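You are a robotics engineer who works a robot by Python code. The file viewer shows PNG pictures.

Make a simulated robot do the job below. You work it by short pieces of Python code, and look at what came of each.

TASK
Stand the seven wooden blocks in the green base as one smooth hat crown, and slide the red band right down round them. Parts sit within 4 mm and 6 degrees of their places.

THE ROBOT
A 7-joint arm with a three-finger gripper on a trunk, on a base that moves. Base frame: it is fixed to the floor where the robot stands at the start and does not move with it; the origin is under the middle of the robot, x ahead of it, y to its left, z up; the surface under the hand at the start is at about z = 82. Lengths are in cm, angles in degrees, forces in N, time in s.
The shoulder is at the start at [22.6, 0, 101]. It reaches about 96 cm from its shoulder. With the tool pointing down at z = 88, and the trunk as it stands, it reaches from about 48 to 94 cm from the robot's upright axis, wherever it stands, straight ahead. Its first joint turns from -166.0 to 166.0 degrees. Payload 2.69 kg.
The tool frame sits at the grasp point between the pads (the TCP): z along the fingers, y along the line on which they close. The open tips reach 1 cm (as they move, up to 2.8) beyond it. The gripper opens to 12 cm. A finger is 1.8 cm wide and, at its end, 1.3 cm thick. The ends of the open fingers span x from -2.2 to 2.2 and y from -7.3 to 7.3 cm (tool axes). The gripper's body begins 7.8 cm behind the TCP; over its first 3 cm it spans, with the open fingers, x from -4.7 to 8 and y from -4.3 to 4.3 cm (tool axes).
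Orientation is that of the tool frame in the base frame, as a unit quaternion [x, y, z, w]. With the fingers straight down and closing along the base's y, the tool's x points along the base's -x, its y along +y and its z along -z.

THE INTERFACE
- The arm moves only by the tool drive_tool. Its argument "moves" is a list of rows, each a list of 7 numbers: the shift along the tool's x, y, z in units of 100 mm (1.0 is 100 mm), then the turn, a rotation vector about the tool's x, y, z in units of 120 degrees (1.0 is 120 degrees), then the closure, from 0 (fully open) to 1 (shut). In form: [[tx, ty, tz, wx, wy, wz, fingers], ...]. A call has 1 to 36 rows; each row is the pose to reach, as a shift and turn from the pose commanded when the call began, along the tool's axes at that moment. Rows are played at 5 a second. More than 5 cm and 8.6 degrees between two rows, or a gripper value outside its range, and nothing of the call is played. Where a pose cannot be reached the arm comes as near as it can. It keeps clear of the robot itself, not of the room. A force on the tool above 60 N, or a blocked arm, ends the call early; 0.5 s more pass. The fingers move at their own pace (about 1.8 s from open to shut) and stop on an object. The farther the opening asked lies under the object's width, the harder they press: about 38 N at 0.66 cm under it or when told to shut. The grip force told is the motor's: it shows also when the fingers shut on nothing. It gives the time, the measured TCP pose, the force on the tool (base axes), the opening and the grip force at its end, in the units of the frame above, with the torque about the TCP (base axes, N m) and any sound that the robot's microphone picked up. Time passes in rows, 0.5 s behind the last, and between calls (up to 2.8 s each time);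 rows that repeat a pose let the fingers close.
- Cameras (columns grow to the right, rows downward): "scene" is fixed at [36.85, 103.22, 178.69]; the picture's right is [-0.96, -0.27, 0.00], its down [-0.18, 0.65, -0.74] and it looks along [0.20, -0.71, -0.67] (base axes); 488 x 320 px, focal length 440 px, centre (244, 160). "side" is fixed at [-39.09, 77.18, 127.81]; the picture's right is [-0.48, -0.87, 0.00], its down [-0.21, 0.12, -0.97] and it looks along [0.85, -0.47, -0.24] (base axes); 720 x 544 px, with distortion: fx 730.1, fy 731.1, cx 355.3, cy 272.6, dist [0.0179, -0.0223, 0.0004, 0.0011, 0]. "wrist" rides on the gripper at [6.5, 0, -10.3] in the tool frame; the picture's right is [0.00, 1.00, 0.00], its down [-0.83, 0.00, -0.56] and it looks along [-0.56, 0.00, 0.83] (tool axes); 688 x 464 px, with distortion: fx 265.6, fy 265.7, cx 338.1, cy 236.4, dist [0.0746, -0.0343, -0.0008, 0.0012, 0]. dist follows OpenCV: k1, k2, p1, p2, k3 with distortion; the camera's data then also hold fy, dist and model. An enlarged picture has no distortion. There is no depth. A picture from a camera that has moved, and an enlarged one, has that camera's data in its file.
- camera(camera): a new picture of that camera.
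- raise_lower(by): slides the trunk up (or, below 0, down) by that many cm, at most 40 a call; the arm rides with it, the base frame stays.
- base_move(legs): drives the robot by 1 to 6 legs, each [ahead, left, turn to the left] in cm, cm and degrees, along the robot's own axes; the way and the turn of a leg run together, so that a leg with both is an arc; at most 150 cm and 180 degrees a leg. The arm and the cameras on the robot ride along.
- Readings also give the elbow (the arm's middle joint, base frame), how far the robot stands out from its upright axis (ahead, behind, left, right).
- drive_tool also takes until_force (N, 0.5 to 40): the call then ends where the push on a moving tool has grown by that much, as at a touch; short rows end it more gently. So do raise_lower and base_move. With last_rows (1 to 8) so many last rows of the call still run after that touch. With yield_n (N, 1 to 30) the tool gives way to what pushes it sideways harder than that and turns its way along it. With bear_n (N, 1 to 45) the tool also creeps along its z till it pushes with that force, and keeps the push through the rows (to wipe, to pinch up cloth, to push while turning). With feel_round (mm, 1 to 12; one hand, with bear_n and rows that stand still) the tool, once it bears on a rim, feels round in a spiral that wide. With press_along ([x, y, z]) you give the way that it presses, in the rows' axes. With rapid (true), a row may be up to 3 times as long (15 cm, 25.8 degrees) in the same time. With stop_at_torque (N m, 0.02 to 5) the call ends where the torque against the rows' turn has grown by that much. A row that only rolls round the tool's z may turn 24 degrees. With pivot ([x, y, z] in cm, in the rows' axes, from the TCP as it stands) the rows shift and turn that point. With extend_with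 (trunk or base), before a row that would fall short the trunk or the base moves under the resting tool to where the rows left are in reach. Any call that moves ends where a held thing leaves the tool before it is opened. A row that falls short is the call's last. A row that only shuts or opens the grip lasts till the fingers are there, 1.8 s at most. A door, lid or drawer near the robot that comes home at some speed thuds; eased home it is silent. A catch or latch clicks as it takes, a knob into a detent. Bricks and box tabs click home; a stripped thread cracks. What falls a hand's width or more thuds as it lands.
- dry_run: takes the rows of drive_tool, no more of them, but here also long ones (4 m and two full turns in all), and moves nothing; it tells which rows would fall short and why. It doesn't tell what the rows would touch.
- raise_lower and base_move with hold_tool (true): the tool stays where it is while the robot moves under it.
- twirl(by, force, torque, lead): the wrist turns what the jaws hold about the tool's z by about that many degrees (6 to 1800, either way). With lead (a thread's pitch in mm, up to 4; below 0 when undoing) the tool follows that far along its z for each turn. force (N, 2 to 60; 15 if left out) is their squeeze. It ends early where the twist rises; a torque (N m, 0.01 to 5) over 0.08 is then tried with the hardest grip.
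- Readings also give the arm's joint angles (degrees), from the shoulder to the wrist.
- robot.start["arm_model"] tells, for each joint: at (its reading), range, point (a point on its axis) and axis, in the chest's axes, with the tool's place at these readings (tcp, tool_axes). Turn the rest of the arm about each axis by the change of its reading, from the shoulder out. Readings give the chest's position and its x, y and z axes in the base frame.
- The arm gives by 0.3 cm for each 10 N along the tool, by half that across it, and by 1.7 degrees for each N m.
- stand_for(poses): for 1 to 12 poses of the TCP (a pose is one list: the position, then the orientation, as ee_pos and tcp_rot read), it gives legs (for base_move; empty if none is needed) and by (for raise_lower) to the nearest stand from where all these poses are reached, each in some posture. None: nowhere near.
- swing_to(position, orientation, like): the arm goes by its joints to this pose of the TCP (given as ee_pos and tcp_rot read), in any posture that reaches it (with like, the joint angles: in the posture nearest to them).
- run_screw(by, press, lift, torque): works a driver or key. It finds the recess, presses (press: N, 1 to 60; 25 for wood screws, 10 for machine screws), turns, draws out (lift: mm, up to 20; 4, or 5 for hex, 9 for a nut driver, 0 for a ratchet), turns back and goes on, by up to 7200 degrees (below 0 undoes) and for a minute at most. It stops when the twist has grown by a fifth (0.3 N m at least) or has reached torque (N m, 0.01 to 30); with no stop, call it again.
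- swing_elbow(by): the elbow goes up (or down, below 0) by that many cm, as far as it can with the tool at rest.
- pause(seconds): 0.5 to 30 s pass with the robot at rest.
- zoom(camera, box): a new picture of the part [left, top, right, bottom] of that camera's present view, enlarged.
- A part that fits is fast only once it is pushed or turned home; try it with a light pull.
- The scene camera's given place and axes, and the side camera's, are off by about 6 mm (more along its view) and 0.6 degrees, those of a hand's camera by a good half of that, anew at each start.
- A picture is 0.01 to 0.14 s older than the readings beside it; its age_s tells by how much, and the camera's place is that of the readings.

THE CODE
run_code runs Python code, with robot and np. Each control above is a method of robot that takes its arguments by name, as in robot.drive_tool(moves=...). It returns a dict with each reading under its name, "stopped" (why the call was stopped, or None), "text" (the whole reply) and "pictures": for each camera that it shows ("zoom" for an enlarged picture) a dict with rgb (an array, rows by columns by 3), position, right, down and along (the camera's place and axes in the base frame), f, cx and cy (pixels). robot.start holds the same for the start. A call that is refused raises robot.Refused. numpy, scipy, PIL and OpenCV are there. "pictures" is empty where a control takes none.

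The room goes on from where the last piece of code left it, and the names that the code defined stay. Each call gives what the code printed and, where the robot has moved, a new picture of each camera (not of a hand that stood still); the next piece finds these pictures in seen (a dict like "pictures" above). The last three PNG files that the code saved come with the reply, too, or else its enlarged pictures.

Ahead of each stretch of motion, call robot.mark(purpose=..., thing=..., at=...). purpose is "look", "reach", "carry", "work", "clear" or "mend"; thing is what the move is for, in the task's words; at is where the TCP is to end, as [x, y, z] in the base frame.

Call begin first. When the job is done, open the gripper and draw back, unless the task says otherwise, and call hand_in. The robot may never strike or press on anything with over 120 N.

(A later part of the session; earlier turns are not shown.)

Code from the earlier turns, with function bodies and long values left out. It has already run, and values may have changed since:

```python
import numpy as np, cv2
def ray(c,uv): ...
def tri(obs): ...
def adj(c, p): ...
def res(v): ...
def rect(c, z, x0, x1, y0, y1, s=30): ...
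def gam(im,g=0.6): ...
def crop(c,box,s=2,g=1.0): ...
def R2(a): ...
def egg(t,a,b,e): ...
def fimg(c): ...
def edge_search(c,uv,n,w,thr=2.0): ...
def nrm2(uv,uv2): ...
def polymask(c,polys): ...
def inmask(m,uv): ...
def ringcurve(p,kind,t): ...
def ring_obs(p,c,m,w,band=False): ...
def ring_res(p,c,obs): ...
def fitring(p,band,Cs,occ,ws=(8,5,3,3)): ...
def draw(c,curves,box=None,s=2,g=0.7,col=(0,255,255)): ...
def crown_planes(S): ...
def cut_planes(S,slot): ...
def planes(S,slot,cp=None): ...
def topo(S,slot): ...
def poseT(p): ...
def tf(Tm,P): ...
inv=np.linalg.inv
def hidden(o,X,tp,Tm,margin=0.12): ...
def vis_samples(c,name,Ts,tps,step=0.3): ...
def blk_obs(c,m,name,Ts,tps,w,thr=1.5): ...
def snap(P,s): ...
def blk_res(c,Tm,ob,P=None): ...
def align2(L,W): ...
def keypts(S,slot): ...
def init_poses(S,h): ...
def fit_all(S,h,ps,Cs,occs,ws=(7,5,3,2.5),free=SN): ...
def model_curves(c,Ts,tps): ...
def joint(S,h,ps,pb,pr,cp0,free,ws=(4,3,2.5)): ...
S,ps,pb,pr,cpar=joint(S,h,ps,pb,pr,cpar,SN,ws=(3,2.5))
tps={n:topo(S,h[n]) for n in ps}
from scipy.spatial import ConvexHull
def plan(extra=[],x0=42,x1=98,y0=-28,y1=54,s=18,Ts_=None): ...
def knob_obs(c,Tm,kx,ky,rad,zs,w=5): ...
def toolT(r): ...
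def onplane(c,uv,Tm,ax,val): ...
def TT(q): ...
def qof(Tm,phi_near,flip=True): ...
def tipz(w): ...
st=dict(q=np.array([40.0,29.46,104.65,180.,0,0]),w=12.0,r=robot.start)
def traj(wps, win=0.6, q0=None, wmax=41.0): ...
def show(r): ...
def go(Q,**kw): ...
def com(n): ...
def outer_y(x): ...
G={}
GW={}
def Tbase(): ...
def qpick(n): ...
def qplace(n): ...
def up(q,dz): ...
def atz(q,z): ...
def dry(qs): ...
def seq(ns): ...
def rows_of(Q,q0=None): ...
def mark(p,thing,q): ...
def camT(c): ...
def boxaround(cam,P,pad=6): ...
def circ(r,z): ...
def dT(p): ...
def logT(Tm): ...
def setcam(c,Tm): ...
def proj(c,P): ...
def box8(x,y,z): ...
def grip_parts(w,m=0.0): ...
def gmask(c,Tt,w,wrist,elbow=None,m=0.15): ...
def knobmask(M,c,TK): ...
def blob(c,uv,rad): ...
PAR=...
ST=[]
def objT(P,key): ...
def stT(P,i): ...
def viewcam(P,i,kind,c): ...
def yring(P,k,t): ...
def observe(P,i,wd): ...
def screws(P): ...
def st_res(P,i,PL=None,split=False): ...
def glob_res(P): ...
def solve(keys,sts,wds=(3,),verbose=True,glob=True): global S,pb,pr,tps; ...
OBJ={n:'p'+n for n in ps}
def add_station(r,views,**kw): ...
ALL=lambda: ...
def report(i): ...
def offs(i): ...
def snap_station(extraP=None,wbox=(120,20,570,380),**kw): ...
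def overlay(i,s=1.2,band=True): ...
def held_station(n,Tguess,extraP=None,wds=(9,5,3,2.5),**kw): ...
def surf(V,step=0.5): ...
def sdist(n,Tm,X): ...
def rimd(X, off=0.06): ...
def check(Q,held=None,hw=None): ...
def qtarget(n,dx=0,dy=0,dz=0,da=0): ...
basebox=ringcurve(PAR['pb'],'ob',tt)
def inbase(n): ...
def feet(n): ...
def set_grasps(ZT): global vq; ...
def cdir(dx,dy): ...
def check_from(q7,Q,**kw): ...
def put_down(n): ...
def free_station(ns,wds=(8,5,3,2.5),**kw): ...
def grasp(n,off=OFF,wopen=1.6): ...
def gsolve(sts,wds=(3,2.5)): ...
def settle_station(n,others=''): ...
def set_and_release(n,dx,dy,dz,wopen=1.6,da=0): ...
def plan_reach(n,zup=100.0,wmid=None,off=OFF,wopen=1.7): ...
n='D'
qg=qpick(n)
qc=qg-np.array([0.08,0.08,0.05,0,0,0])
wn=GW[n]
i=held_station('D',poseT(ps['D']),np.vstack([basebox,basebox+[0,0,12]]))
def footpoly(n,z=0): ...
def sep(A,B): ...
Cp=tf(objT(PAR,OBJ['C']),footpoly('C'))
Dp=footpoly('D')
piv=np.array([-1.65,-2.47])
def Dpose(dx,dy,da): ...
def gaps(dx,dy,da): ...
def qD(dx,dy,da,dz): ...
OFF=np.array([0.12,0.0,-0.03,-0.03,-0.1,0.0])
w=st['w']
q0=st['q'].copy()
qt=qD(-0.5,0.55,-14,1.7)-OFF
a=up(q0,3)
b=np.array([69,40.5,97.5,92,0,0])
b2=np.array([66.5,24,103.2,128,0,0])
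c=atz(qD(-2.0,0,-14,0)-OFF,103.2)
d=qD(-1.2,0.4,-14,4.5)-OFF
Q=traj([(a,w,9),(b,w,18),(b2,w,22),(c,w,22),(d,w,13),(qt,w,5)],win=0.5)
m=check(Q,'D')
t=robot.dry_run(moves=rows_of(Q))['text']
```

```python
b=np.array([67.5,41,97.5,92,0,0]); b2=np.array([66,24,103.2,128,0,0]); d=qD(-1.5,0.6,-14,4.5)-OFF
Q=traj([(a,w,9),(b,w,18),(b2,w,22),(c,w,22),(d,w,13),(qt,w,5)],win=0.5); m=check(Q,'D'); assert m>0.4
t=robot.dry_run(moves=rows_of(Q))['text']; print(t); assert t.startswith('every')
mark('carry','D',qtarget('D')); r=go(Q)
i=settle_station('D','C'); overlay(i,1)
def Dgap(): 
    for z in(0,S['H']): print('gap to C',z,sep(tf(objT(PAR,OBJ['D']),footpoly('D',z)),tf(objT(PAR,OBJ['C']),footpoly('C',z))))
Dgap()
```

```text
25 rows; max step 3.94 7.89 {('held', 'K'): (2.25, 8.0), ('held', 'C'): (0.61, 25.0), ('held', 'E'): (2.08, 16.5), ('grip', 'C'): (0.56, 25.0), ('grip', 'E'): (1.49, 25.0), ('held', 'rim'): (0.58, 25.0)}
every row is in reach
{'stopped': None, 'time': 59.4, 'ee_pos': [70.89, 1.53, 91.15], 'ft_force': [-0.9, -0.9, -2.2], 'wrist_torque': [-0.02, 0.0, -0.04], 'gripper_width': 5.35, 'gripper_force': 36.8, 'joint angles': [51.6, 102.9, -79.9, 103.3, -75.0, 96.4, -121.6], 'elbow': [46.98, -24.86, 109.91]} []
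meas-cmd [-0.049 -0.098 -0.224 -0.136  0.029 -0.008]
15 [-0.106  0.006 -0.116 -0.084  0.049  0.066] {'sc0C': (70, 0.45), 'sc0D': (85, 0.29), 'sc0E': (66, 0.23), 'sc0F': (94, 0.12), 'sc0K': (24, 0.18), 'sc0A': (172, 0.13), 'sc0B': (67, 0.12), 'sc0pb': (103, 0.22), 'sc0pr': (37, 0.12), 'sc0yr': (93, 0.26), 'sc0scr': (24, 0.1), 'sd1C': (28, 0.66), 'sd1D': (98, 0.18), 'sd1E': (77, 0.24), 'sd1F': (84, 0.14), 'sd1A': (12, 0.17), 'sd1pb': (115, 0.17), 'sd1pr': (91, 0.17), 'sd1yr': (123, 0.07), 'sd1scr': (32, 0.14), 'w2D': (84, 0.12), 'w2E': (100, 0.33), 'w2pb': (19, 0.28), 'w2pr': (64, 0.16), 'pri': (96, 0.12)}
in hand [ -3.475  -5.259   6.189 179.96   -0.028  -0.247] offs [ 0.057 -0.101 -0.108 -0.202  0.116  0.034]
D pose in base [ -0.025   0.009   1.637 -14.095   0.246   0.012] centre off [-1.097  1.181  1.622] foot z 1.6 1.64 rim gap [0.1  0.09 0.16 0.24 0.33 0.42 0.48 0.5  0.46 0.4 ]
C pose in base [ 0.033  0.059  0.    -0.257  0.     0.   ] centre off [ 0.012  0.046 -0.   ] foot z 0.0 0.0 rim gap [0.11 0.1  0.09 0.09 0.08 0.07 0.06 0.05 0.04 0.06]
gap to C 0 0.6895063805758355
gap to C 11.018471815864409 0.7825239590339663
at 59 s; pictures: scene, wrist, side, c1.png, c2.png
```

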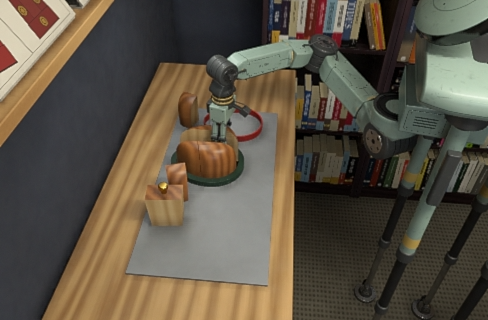

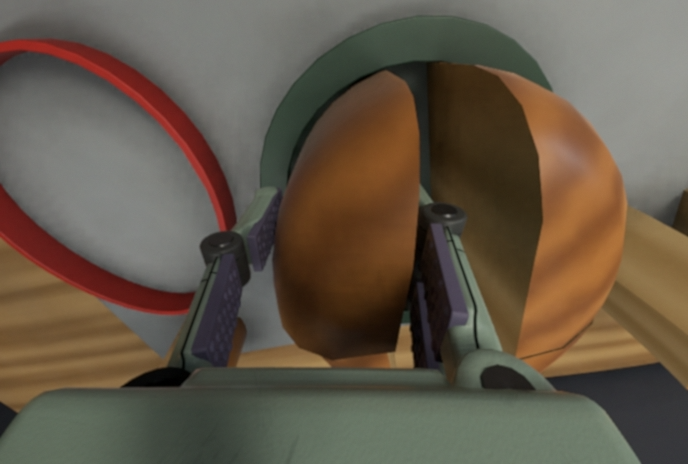

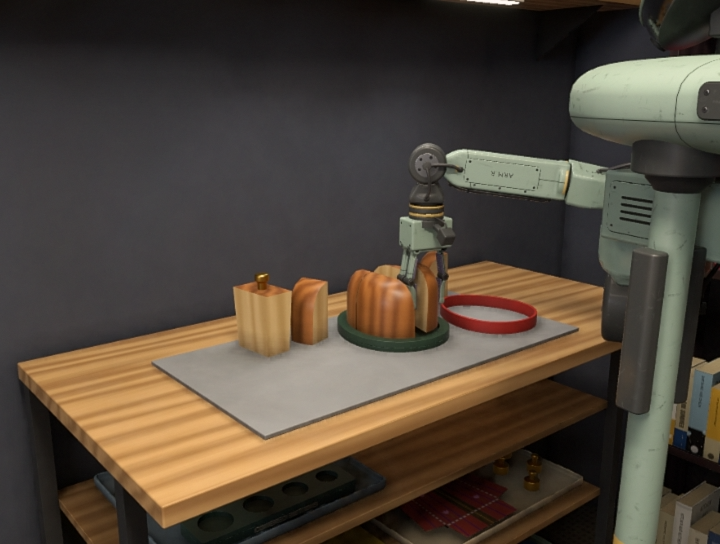

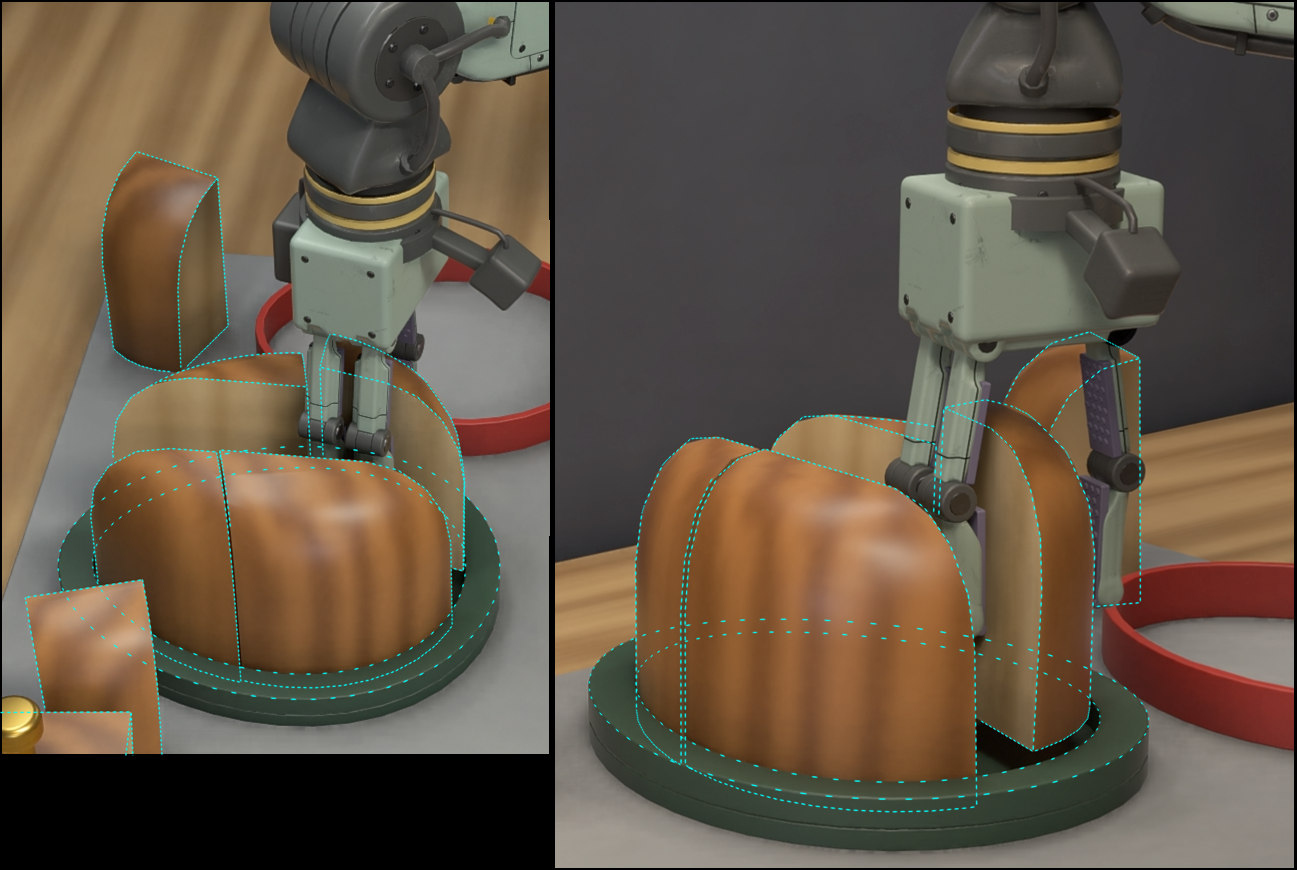

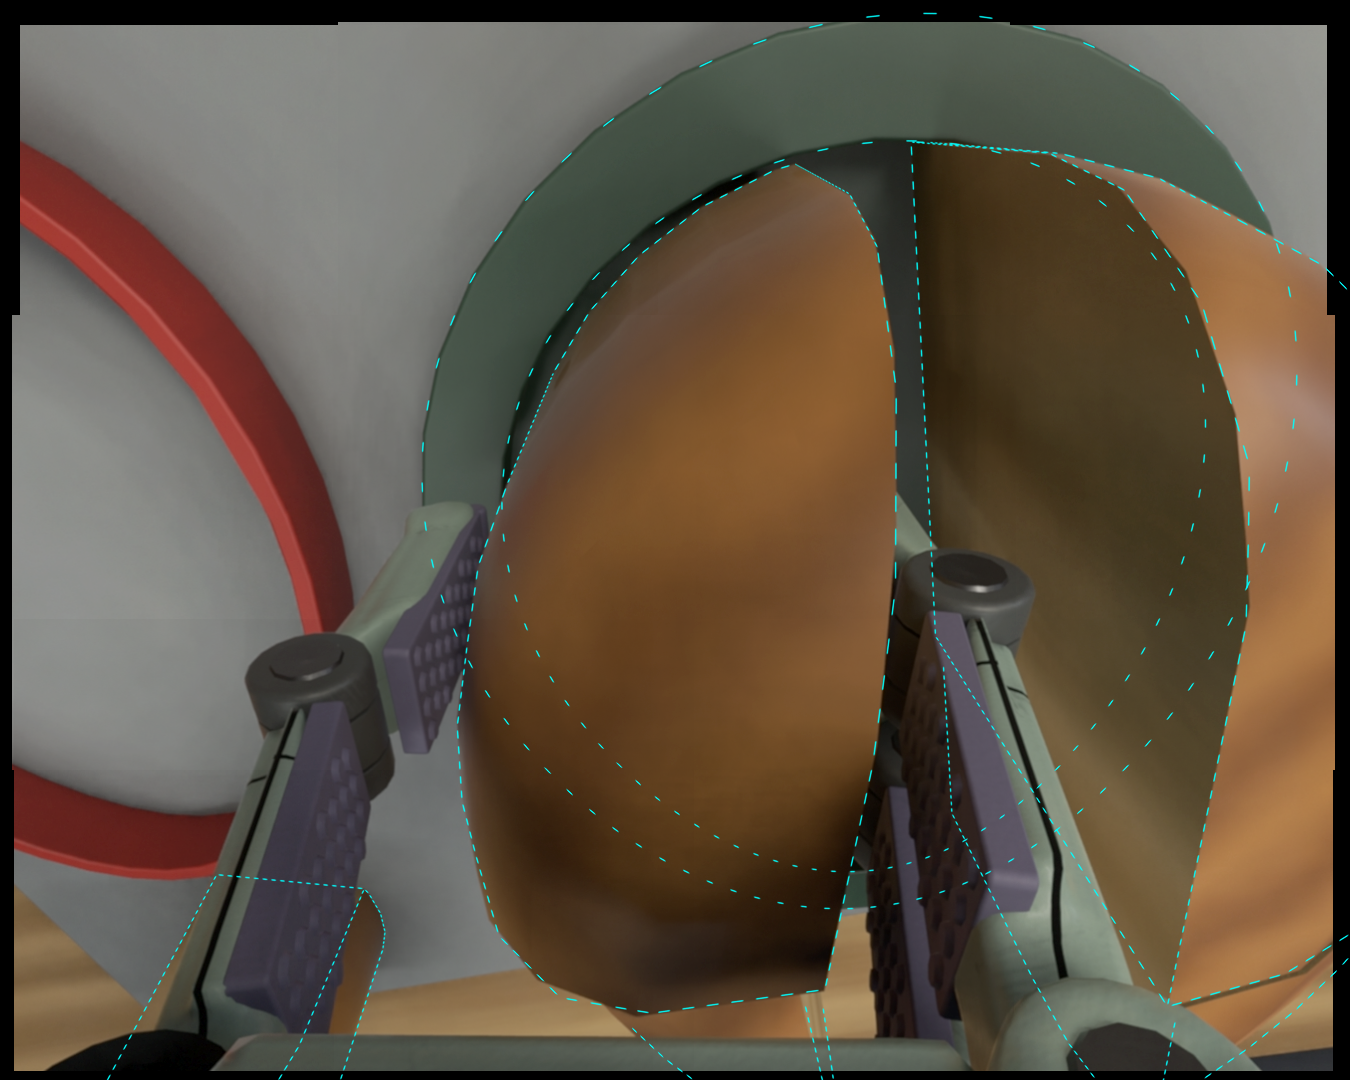

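```python
o=offs(i); o=0.6*o+0.4*OFF
Q=traj([(qD(-0.25,0.56,-14,1.45)-o,w,1.5),(qD(-0.25,0.56,-14,0.5)-o,w,2.5),(qD(-0.06,0.22,-2.5,0.35)-o,w,1.2)],win=0.3,wmax=12); check(Q,'D')
r=go(Q)
i=settle_station('D','C'); Dgap(); overlay(i,1)
```

```text
10 rows; max step 0.4 2.26 {('grip', 'C'): (0.24, 10.0), ('grip', 'E'): (1.4, 3.0), ('held', 'C'): (0.19, 10.0), ('held', 'E'): (2.37, 3.0), ('held', 'rim'): (0.13, 10.0)}
{'stopped': None, 'time': 61.7, 'ee_pos': [72.17, 1.14, 90.0], 'ft_force': [0.3, 1.2, -0.9], 'wrist_torque': [-0.02, -0.02, 0.0], 'gripper_width': 5.35, 'gripper_force': 35.8, 'joint angles': [50.6, 101.3, -80.8, 101.4, -77.4, 96.6, -134.5], 'elbow': [47.67, -24.82, 108.9]} []
meas-cmd [ 0.137  0.059 -0.074 -0.196 -0.066 -0.081]
16 [-0.047 -0.061 -0.053  0.124  0.077 -0.044] {'sc0C': (67, 0.43), 'sc0D': (67, 0.25), 'sc0E': (65, 0.22), 'sc0F': (95, 0.12), 'sc0K': (24, 0.18), 'sc0A': (172, 0.11), 'sc0B': (67, 0.12), 'sc0pb': (104, 0.21), 'sc0pr': (24, 0.11), 'sc0yr': (90, 0.16), 'sc0scr': (32, 0.09), 'sd1C': (28, 0.66), 'sd1D': (50, 0.17), 'sd1E': (77, 0.29), 'sd1F': (87, 0.13), 'sd1A': (30, 0.07), 'sd1pb': (114, 0.19), 'sd1pr': (82, 0.17), 'sd1yr': (123, 0.06), 'sd1scr': (32, 0.08), 'w2D': (81, 0.12), 'w2E': (51, 0.06), 'w2A': (15, 0.05), 'w2pb': (16, 0.33), 'w2pr': (71, 0.26), 'pri': (96, 0.2)}
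in hand [ -3.476  -5.252   6.199 180.113   0.001  -0.244] offs [ 0.191  0.005 -0.02  -0.153 -0.199 -0.019]
D pose in base [ 0.181  0.146  0.373 -2.673 -0.26  -0.003] centre off [-0.045  0.374  0.394] foot z 0.38 0.41 rim gap [0.3  0.28 0.31 0.33 0.34 0.34 0.33 0.3  0.27 0.24]
C pose in base [ 0.025  0.051  0.    -0.125  0.     0.   ] centre off [ 0.015  0.044 -0.   ] foot z 0.0 0.0 rim gap [0.1  0.09 0.09 0.08 0.08 0.07 0.06 0.06 0.05 0.07]
gap to C 0 0.00785656179014893
gap to C 11.018471815864409 0.016336820089776438
at 62 s; pictures: scene, wrist, side, c1.png, c2.png
```

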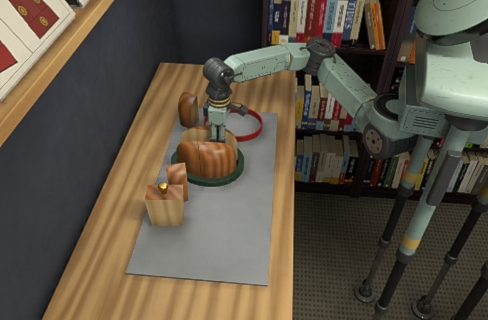

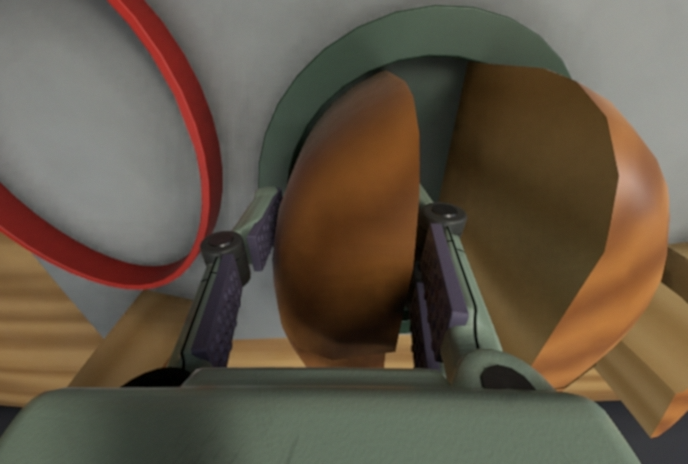

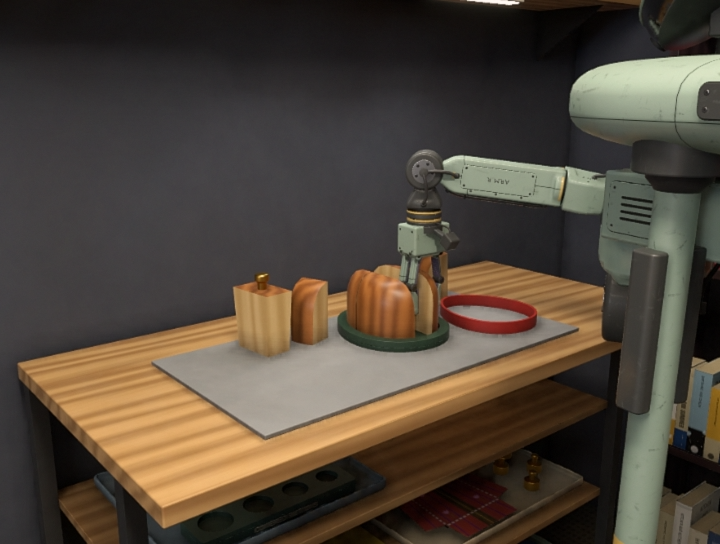

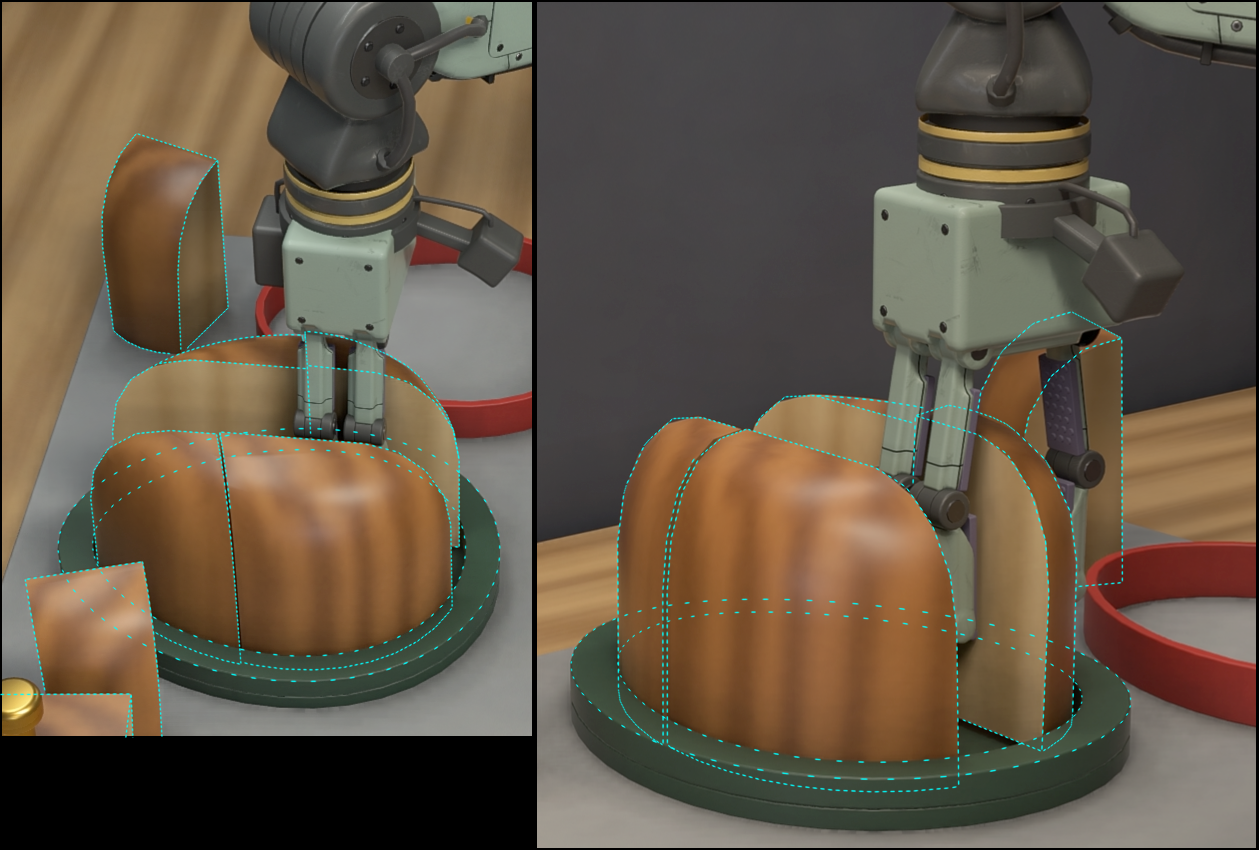

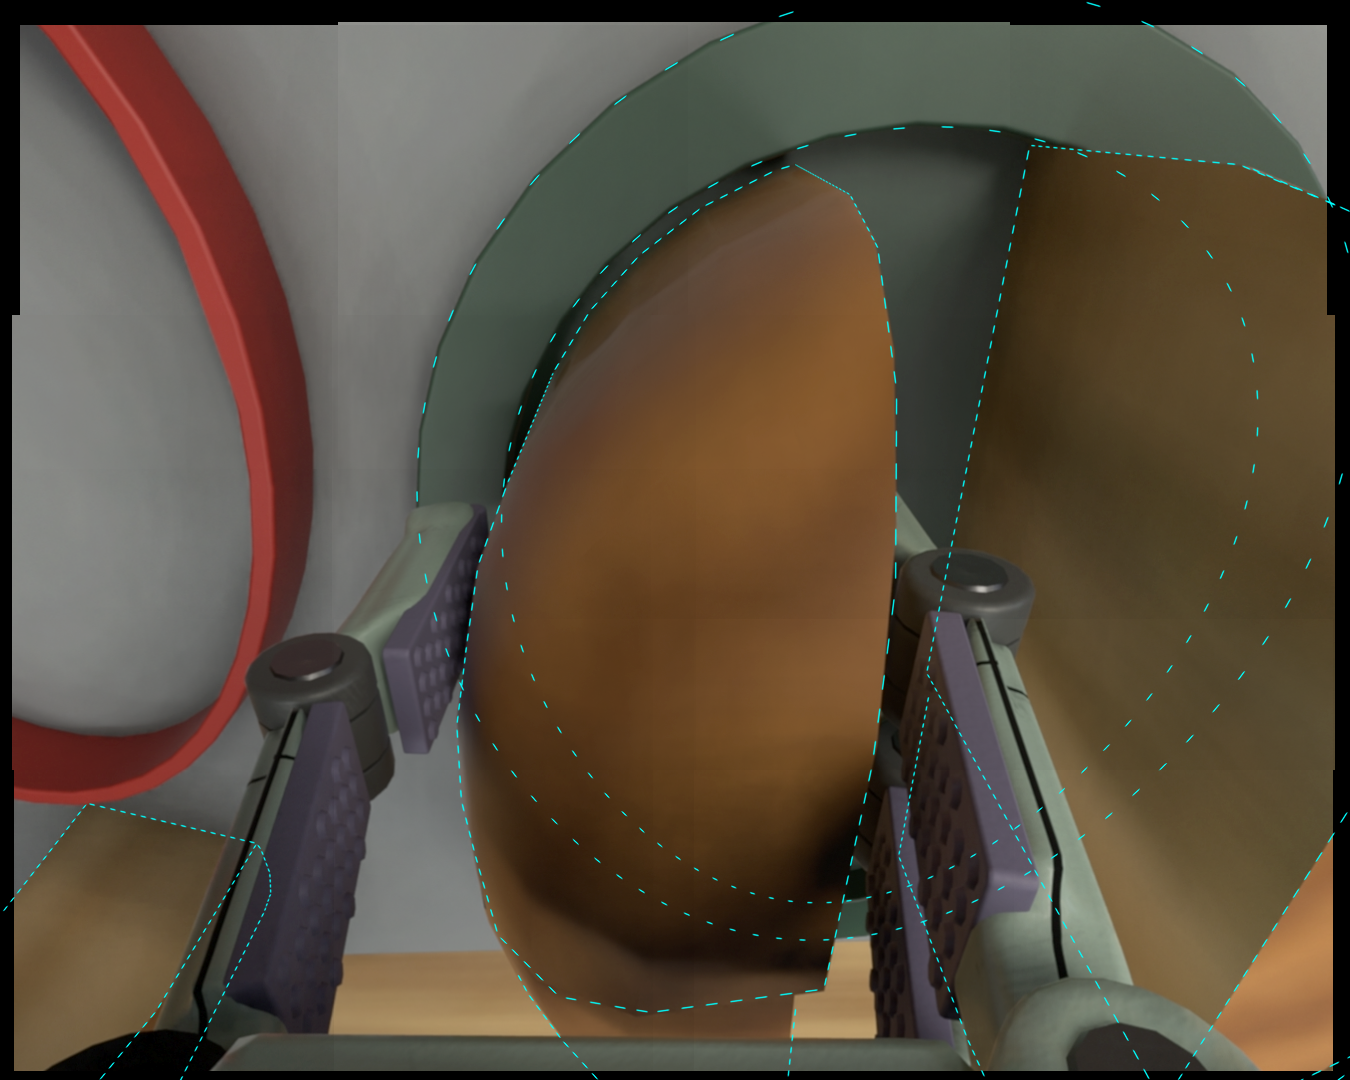

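```python
def full_pose(n,sts):
    key='f%s%d'%(n,len(PAR)); PAR[key]=qof(objT(PAR,ST[sts[-1]]['obj'][n]),0,flip=False); old=[ST[j]['obj'][n] for j in sts]; o=OBJ[n]
    for j in sts: ST[j]['obj'][n]=key
    solve([key],sts,(4,2.5),verbose=False,glob=False); OBJ[n]=key; feet(n)
    print([{k:(len(x),round(float(np.median(np.abs(x))),2)) for k,x in st_res(PAR,j,split=True).items() if k[-1]==n} for j in sts])
    OBJ[n]=o
    for j,k in zip(sts,old): ST[j]['obj'][n]=k
full_pose('C',[14,15])
o=offs(i); o=0.7*o+0.3*OFF
r=go(traj([(qD(0.0,0.04,0,0.15)-o,w,1.0)],win=0.3,wmax=8))
i=settle_station('D','C'); Dgap(); full_pose('C',[i]); overlay(i,1)
```

```text
C pose in base [ 0.014  0.053  0.013 -0.099 -0.024 -0.128] centre off [-0.006  0.05   0.021] foot z 0.01 0.03 rim gap [0.11 0.1  0.09 0.09 0.08 0.08 0.07 0.07 0.06 0.08]
[{'sd1C': (112, 0.27)}, {'sc0C': (70, 0.5), 'sd1C': (27, 0.52)}]
{'stopped': None, 'time': 62.7, 'ee_pos': [72.22, 0.84, 89.81], 'ft_force': [0.4, 0.2, -0.7], 'wrist_torque': [0.02, -0.04, -0.04], 'gripper_width': 5.33, 'gripper_force': 36.3, 'joint angles': [51.0, 100.8, -80.7, 101.4, -77.6, 96.5, -137.6], 'elbow': [47.32, -25.5, 108.36]} []
meas-cmd [ 0.057  0.046 -0.021 -0.071 -0.067 -0.106]
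17 [-0.046 -0.068 -0.047 -0.024  0.058  0.057] {'sc0C': (69, 0.37), 'sc0D': (61, 0.31), 'sc0E': (65, 0.21), 'sc0F': (95, 0.11), 'sc0K': (24, 0.19), 'sc0A': (172, 0.11), 'sc0B': (67, 0.12), 'sc0pb': (105, 0.21), 'sc0pr': (25, 0.1), 'sc0yr': (93, 0.13), 'sc0scr': (32, 0.06), 'sd1C': (31, 0.48), 'sd1D': (42, 0.22), 'sd1E': (78, 0.3), 'sd1F': (86, 0.16), 'sd1A': (30, 0.05), 'sd1pb': (110, 0.18), 'sd1pr': (85, 0.16), 'sd1yr': (119, 0.06), 'sd1scr': (32, 0.14), 'w2D': (54, 0.15), 'w2E': (42, 0.11), 'w2A': (14, 0.17), 'w2pb': (14, 0.45), 'w2pr': (68, 0.34), 'pri': (96, 0.14)}
in hand [ -3.477  -5.252   6.199 180.116  -0.003  -0.265] offs [ 0.113 -0.013  0.026 -0.128 -0.053 -0.045]
D pose in base [-0.053  0.045  0.211 -0.014  0.113 -0.029] centre off [-0.057  0.036  0.2  ] foot z 0.19 0.21 rim gap [0.03 0.01 0.02 0.03 0.05 0.06 0.07 0.08 0.09 0.11]
C pose in base [ 0.024  0.047  0.    -0.094  0.     0.   ] centre off [0.016 0.043 0.   ] foot z 0.0 0.0 rim gap [0.1  0.09 0.08 0.08 0.07 0.07 0.06 0.06 0.05 0.07]
gap to C 0 0.15156305670554104
gap to C 11.018471815864409 0.16665395503694924
C pose in base [-0.053  0.367  0.155 -0.983  1.224  1.113] centre off [-0.037  0.214 -0.001] foot z -0.09 0.13 rim gap [0.44 0.43 0.42 0.4  0.38 0.36 0.33 0.3  0.26 0.26]
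[{'sc0C': (69, 0.21), 'sd1C': (30, 0.79)}]
at 63 s; pictures: scene, wrist, side, c1.png, c2.png
```

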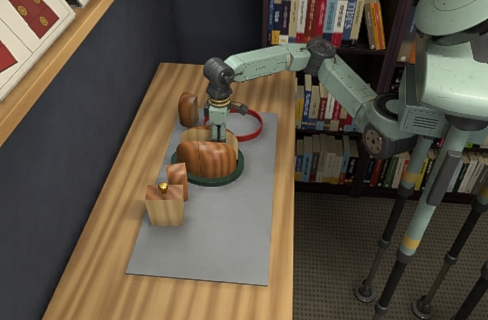

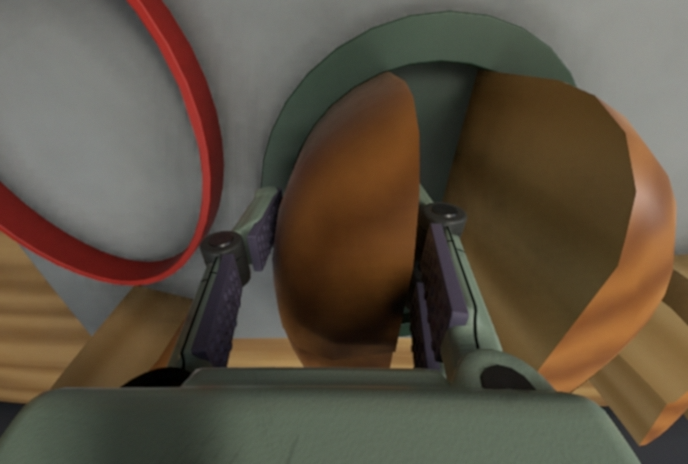

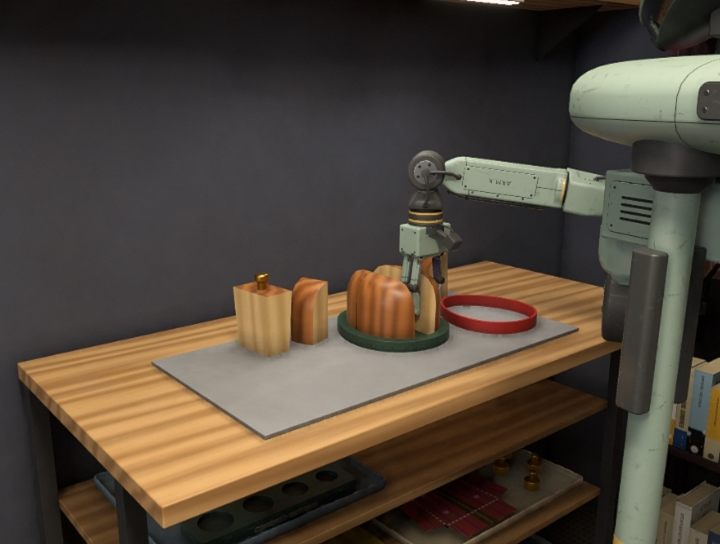

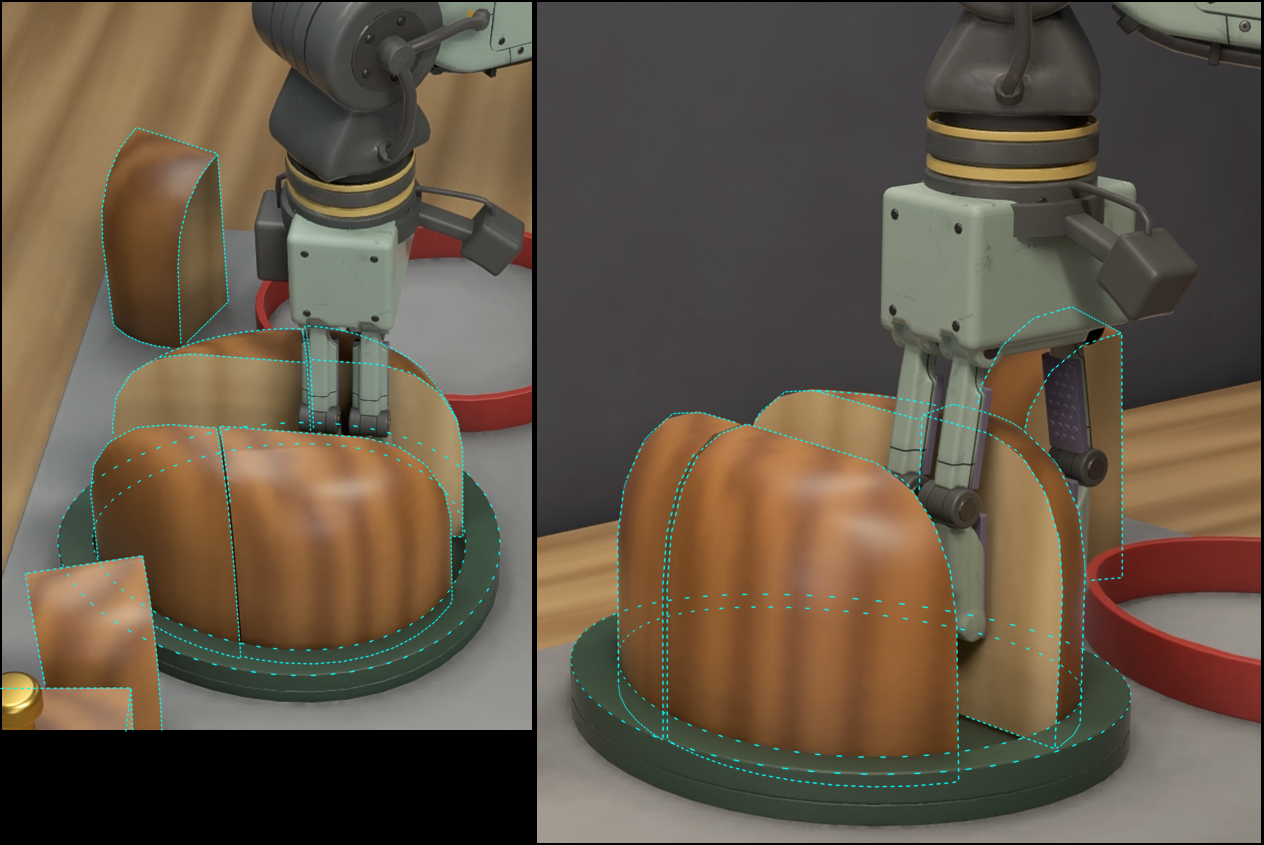

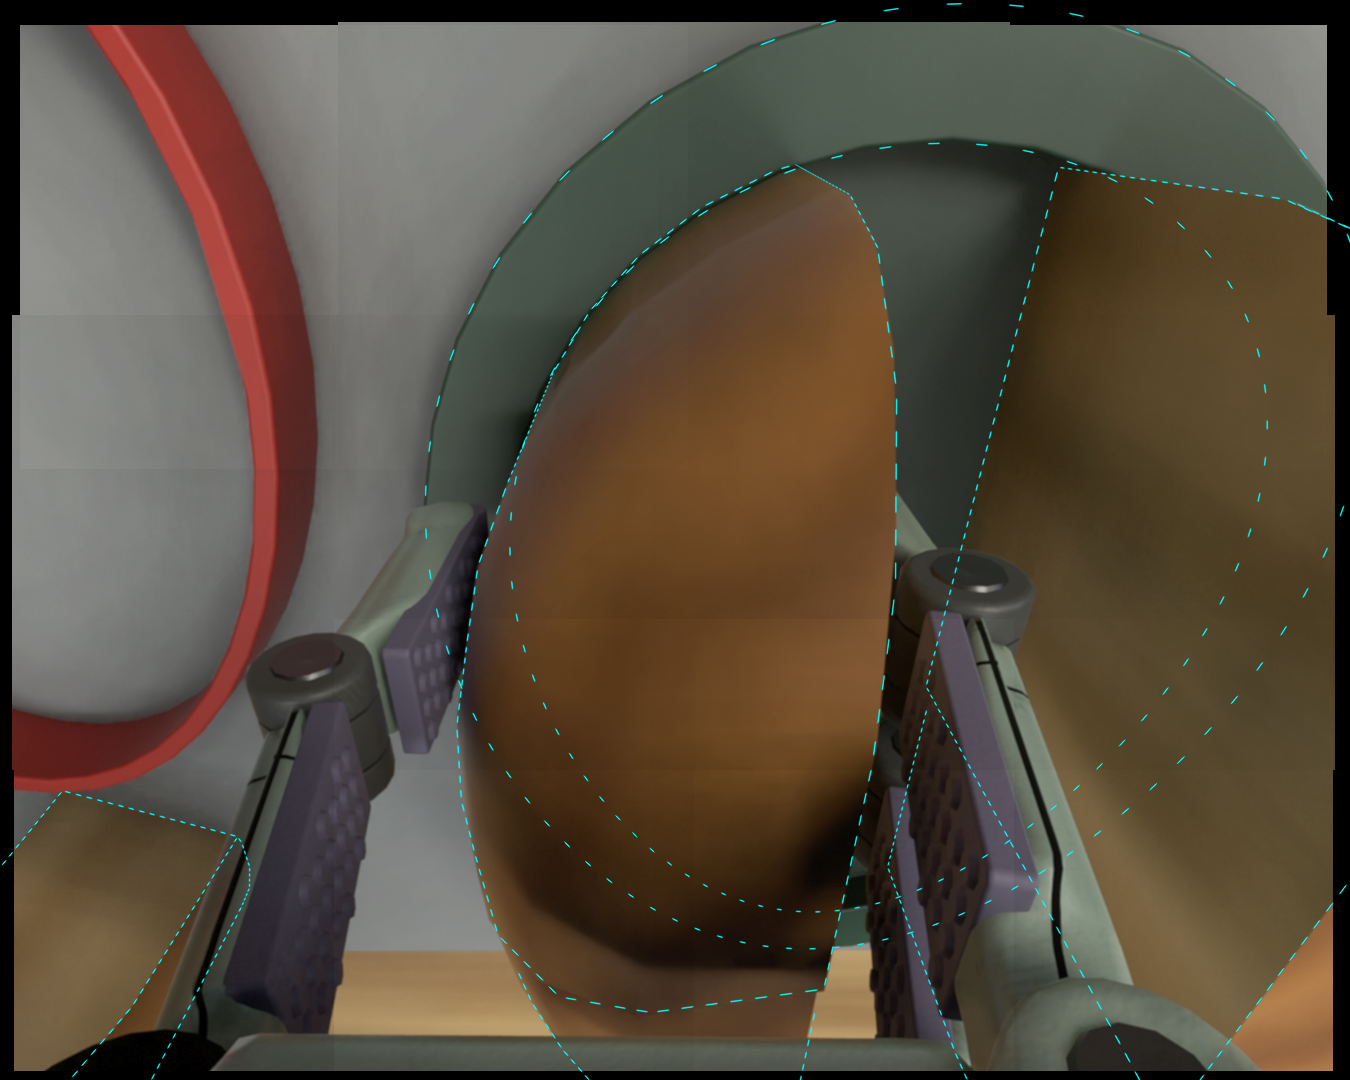

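```python
r=set_and_release('D',0.03,0.0,-0.21); put_down('D')
Gs={n:G[n].copy() for n in 'CDE'}; set_grasps(4.2); G.update(Gs)
n='B'; qg=qpick(n); qc=qg-np.array([0.1,0.03,0.0,0,0,0]); wn=GW[n]
a=atz(st['q'],100.3); a[4:]=0
b=atz(qc,100.3)+[0.5,-1.2,0,4,0,0]
Q=traj([(a,st['w'],13),(b,wn+1.8,22),(atz(qc,97.2),wn+1.8,9),(qc,wn+1.6,8)],win=0.5); m=check(Q)
print(robot.dry_run(moves=rows_of(Q))['text']); 
for k in range(3,len(Q),3): check_from(Q[k-1],Q[k:k+3])
```

```text
{'stopped': None, 'time': 64.4, 'ee_pos': [72.23, 0.77, 89.58], 'ft_force': [0.3, 0.2, -0.2], 'wrist_torque': [-0.03, -0.01, -0.01], 'gripper_width': 6.99, 'gripper_force': 0.1, 'joint angles': [51.2, 100.6, -80.9, 101.8, -77.9, 96.2, -137.4], 'elbow': [47.28, -25.15, 108.12]} [('mean force', [0.14, -0.08, -0.22])]
meas-cmd [ 0.037 -0.029 -0.041  0.043 -0.067 -0.106]
33 rows; max step 2.54 8.02 {('grip', 'C'): (0.56, 0.5), ('grip', 'D'): (0.51, 0.5), ('grip', 'E'): (2.06, 0.5), ('grip', 'K'): (0.22, 30.0), ('grip', 'B'): (0.67, 33.0), ('grip', 'F'): (2.46, 33.0), ('grip', 'rim'): (2.44, 33.0)}
every row is in reach
3 rows; max step 2.54 4.08 {('grip', 'C'): (1.05, 0.5), ('grip', 'D'): (1.04, 0.5), ('grip', 'E'): (2.32, 0.5)}
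3 rows; max step 1.08 8.02 {}
3 rows; max step 1.08 8.02 {}
3 rows; max step 1.08 8.02 {}
3 rows; max step 1.08 8.02 {}
3 rows; max step 1.08 8.02 {}
3 rows; max step 1.08 8.02 {}
3 rows; max step 1.63 6.19 {('grip', 'K'): (1.26, 3.0), ('grip', 'B'): (1.43, 3.0)}
3 rows; max step 1.59 0.6 {('grip', 'K'): (0.22, 3.0), ('grip', 'B'): (0.96, 3.0)}
3 rows; max step 1.45 0.0 {('grip', 'K'): (0.25, 1.5), ('grip', 'B'): (0.67, 3.0), ('grip', 'F'): (2.46, 3.0), ('grip', 'rim'): (2.44, 3.0)}
at 64 s; pictures: scene, wrist, side
```

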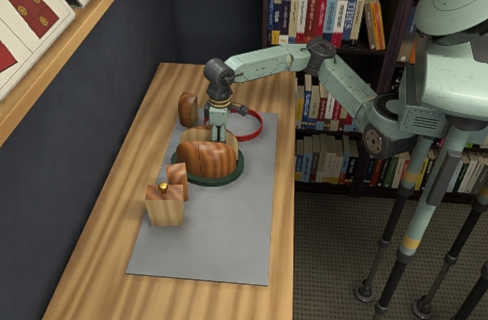

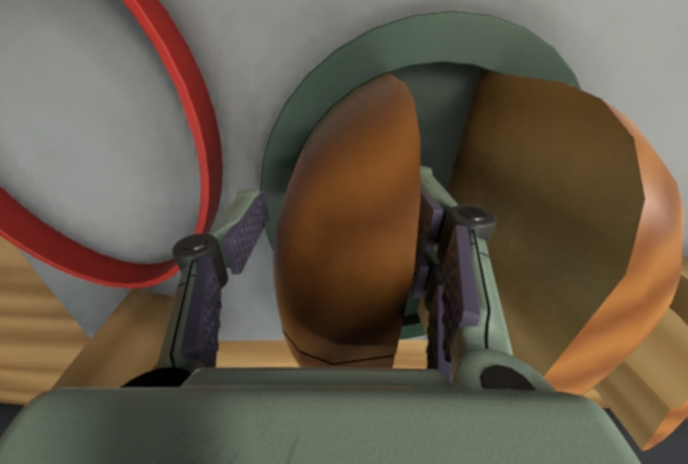

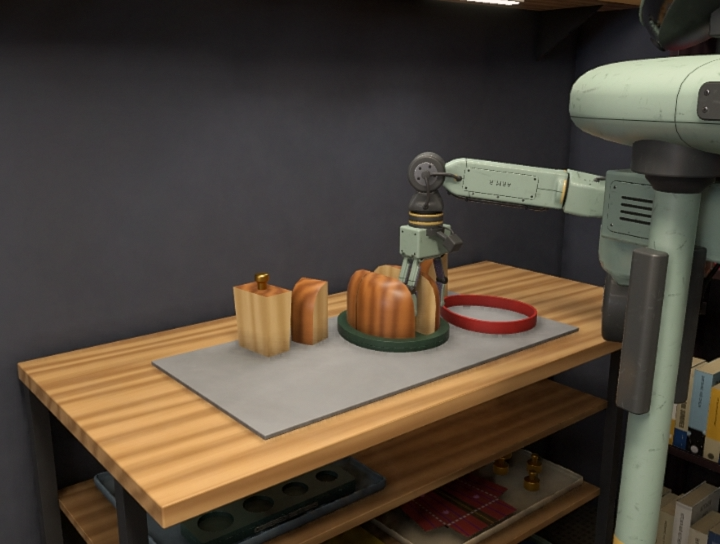

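```python
ty_=np.r_[TT(qc)[:3,1],0,0,0]
Q=traj([(a,st['w'],13),(b,wn+1.4,22),(atz(qc,97.2)+0.3*ty_,wn+1.3,9),(qc+0.05*ty_,wn+1.2,7)],win=0.5); m=check(Q); assert m>0.35
mark('reach','B',qg); r=go(Q)
i=free_station('CD'); overlay(i,1)
print('tool in block',qof(inv(poseT(ps['B']))@stT(PAR,i),90),G['B'])
```

```text
33 rows; max step 2.59 8.18 {('grip', 'C'): (0.57, 0.5), ('grip', 'D'): (0.51, 0.5), ('grip', 'E'): (2.06, 0.5), ('grip', 'K'): (0.53, 31.0), ('grip', 'B'): (0.54, 31.0), ('grip', 'rim'): (2.38, 33.0)}
{'stopped': None, 'time': 71.5, 'ee_pos': [78.29, 21.92, 89.73], 'ft_force': [0.4, 0.4, 0.0], 'wrist_torque': [-0.02, 0.01, 0.02], 'gripper_width': 6.4, 'gripper_force': 0.1, 'joint angles': [17.1, 109.7, -96.5, 75.8, -69.4, 89.0, 28.2], 'elbow': [56.07, -6.6, 112.81]} []
meas-cmd [-0.061  0.012  0.046  0.201 -0.14   0.082]
18 [ 0.012  0.112 -0.036 -0.066  0.032 -0.049] {'sc0C': (26, 0.07), 'sc0D': (108, 0.27), 'sc0E': (81, 0.23), 'sc0F': (48, 0.1), 'sc0K': (149, 0.17), 'sc0B': (60, 0.17), 'sc0pb': (94, 0.23), 'sc0pr': (20, 0.11), 'sc0yr': (92, 0.19), 'sc0scr': (32, 0.06), 'sd1C': (48, 0.69), 'sd1D': (115, 0.26), 'sd1E': (104, 0.23), 'sd1F': (87, 0.19), 'sd1K': (111, 0.12), 'sd1A': (93, 0.15), 'sd1B': (76, 0.15), 'sd1pb': (108, 0.16), 'sd1pr': (37, 0.19), 'sd1yr': (120, 0.1), 'sd1scr': (32, 0.13), 'w2F': (16, 0.06), 'w2K': (60, 0.11), 'w2B': (109, 0.19), 'w2pb': (27, 0.4), 'pri': (96, 0.1)}
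C pose in base [ 0.027  0.001  0.    -0.051  0.     0.   ] centre off [ 0.022 -0.001  0.   ] foot z 0.0 0.0 rim gap [0.05 0.04 0.04 0.03 0.03 0.03 0.03 0.02 0.02 0.05]
D pose in base [-0.044  0.047  0.     0.078  0.     0.   ] centre off [-0.038  0.041  0.   ] foot z 0.0 0.0 rim gap [0.04 0.02 0.03 0.04 0.05 0.06 0.07 0.08 0.09 0.11]
offs [ 0.004 -0.08   0.082  0.25  -0.182  0.022]
tool in block [-7.171 -0.137  7.114 90.25  -0.107 -0.149] [-7.271  0.     7.032 90.     0.     0.   ]
at 71 s; pictures: scene, wrist, side, c1.png, c2.png
```

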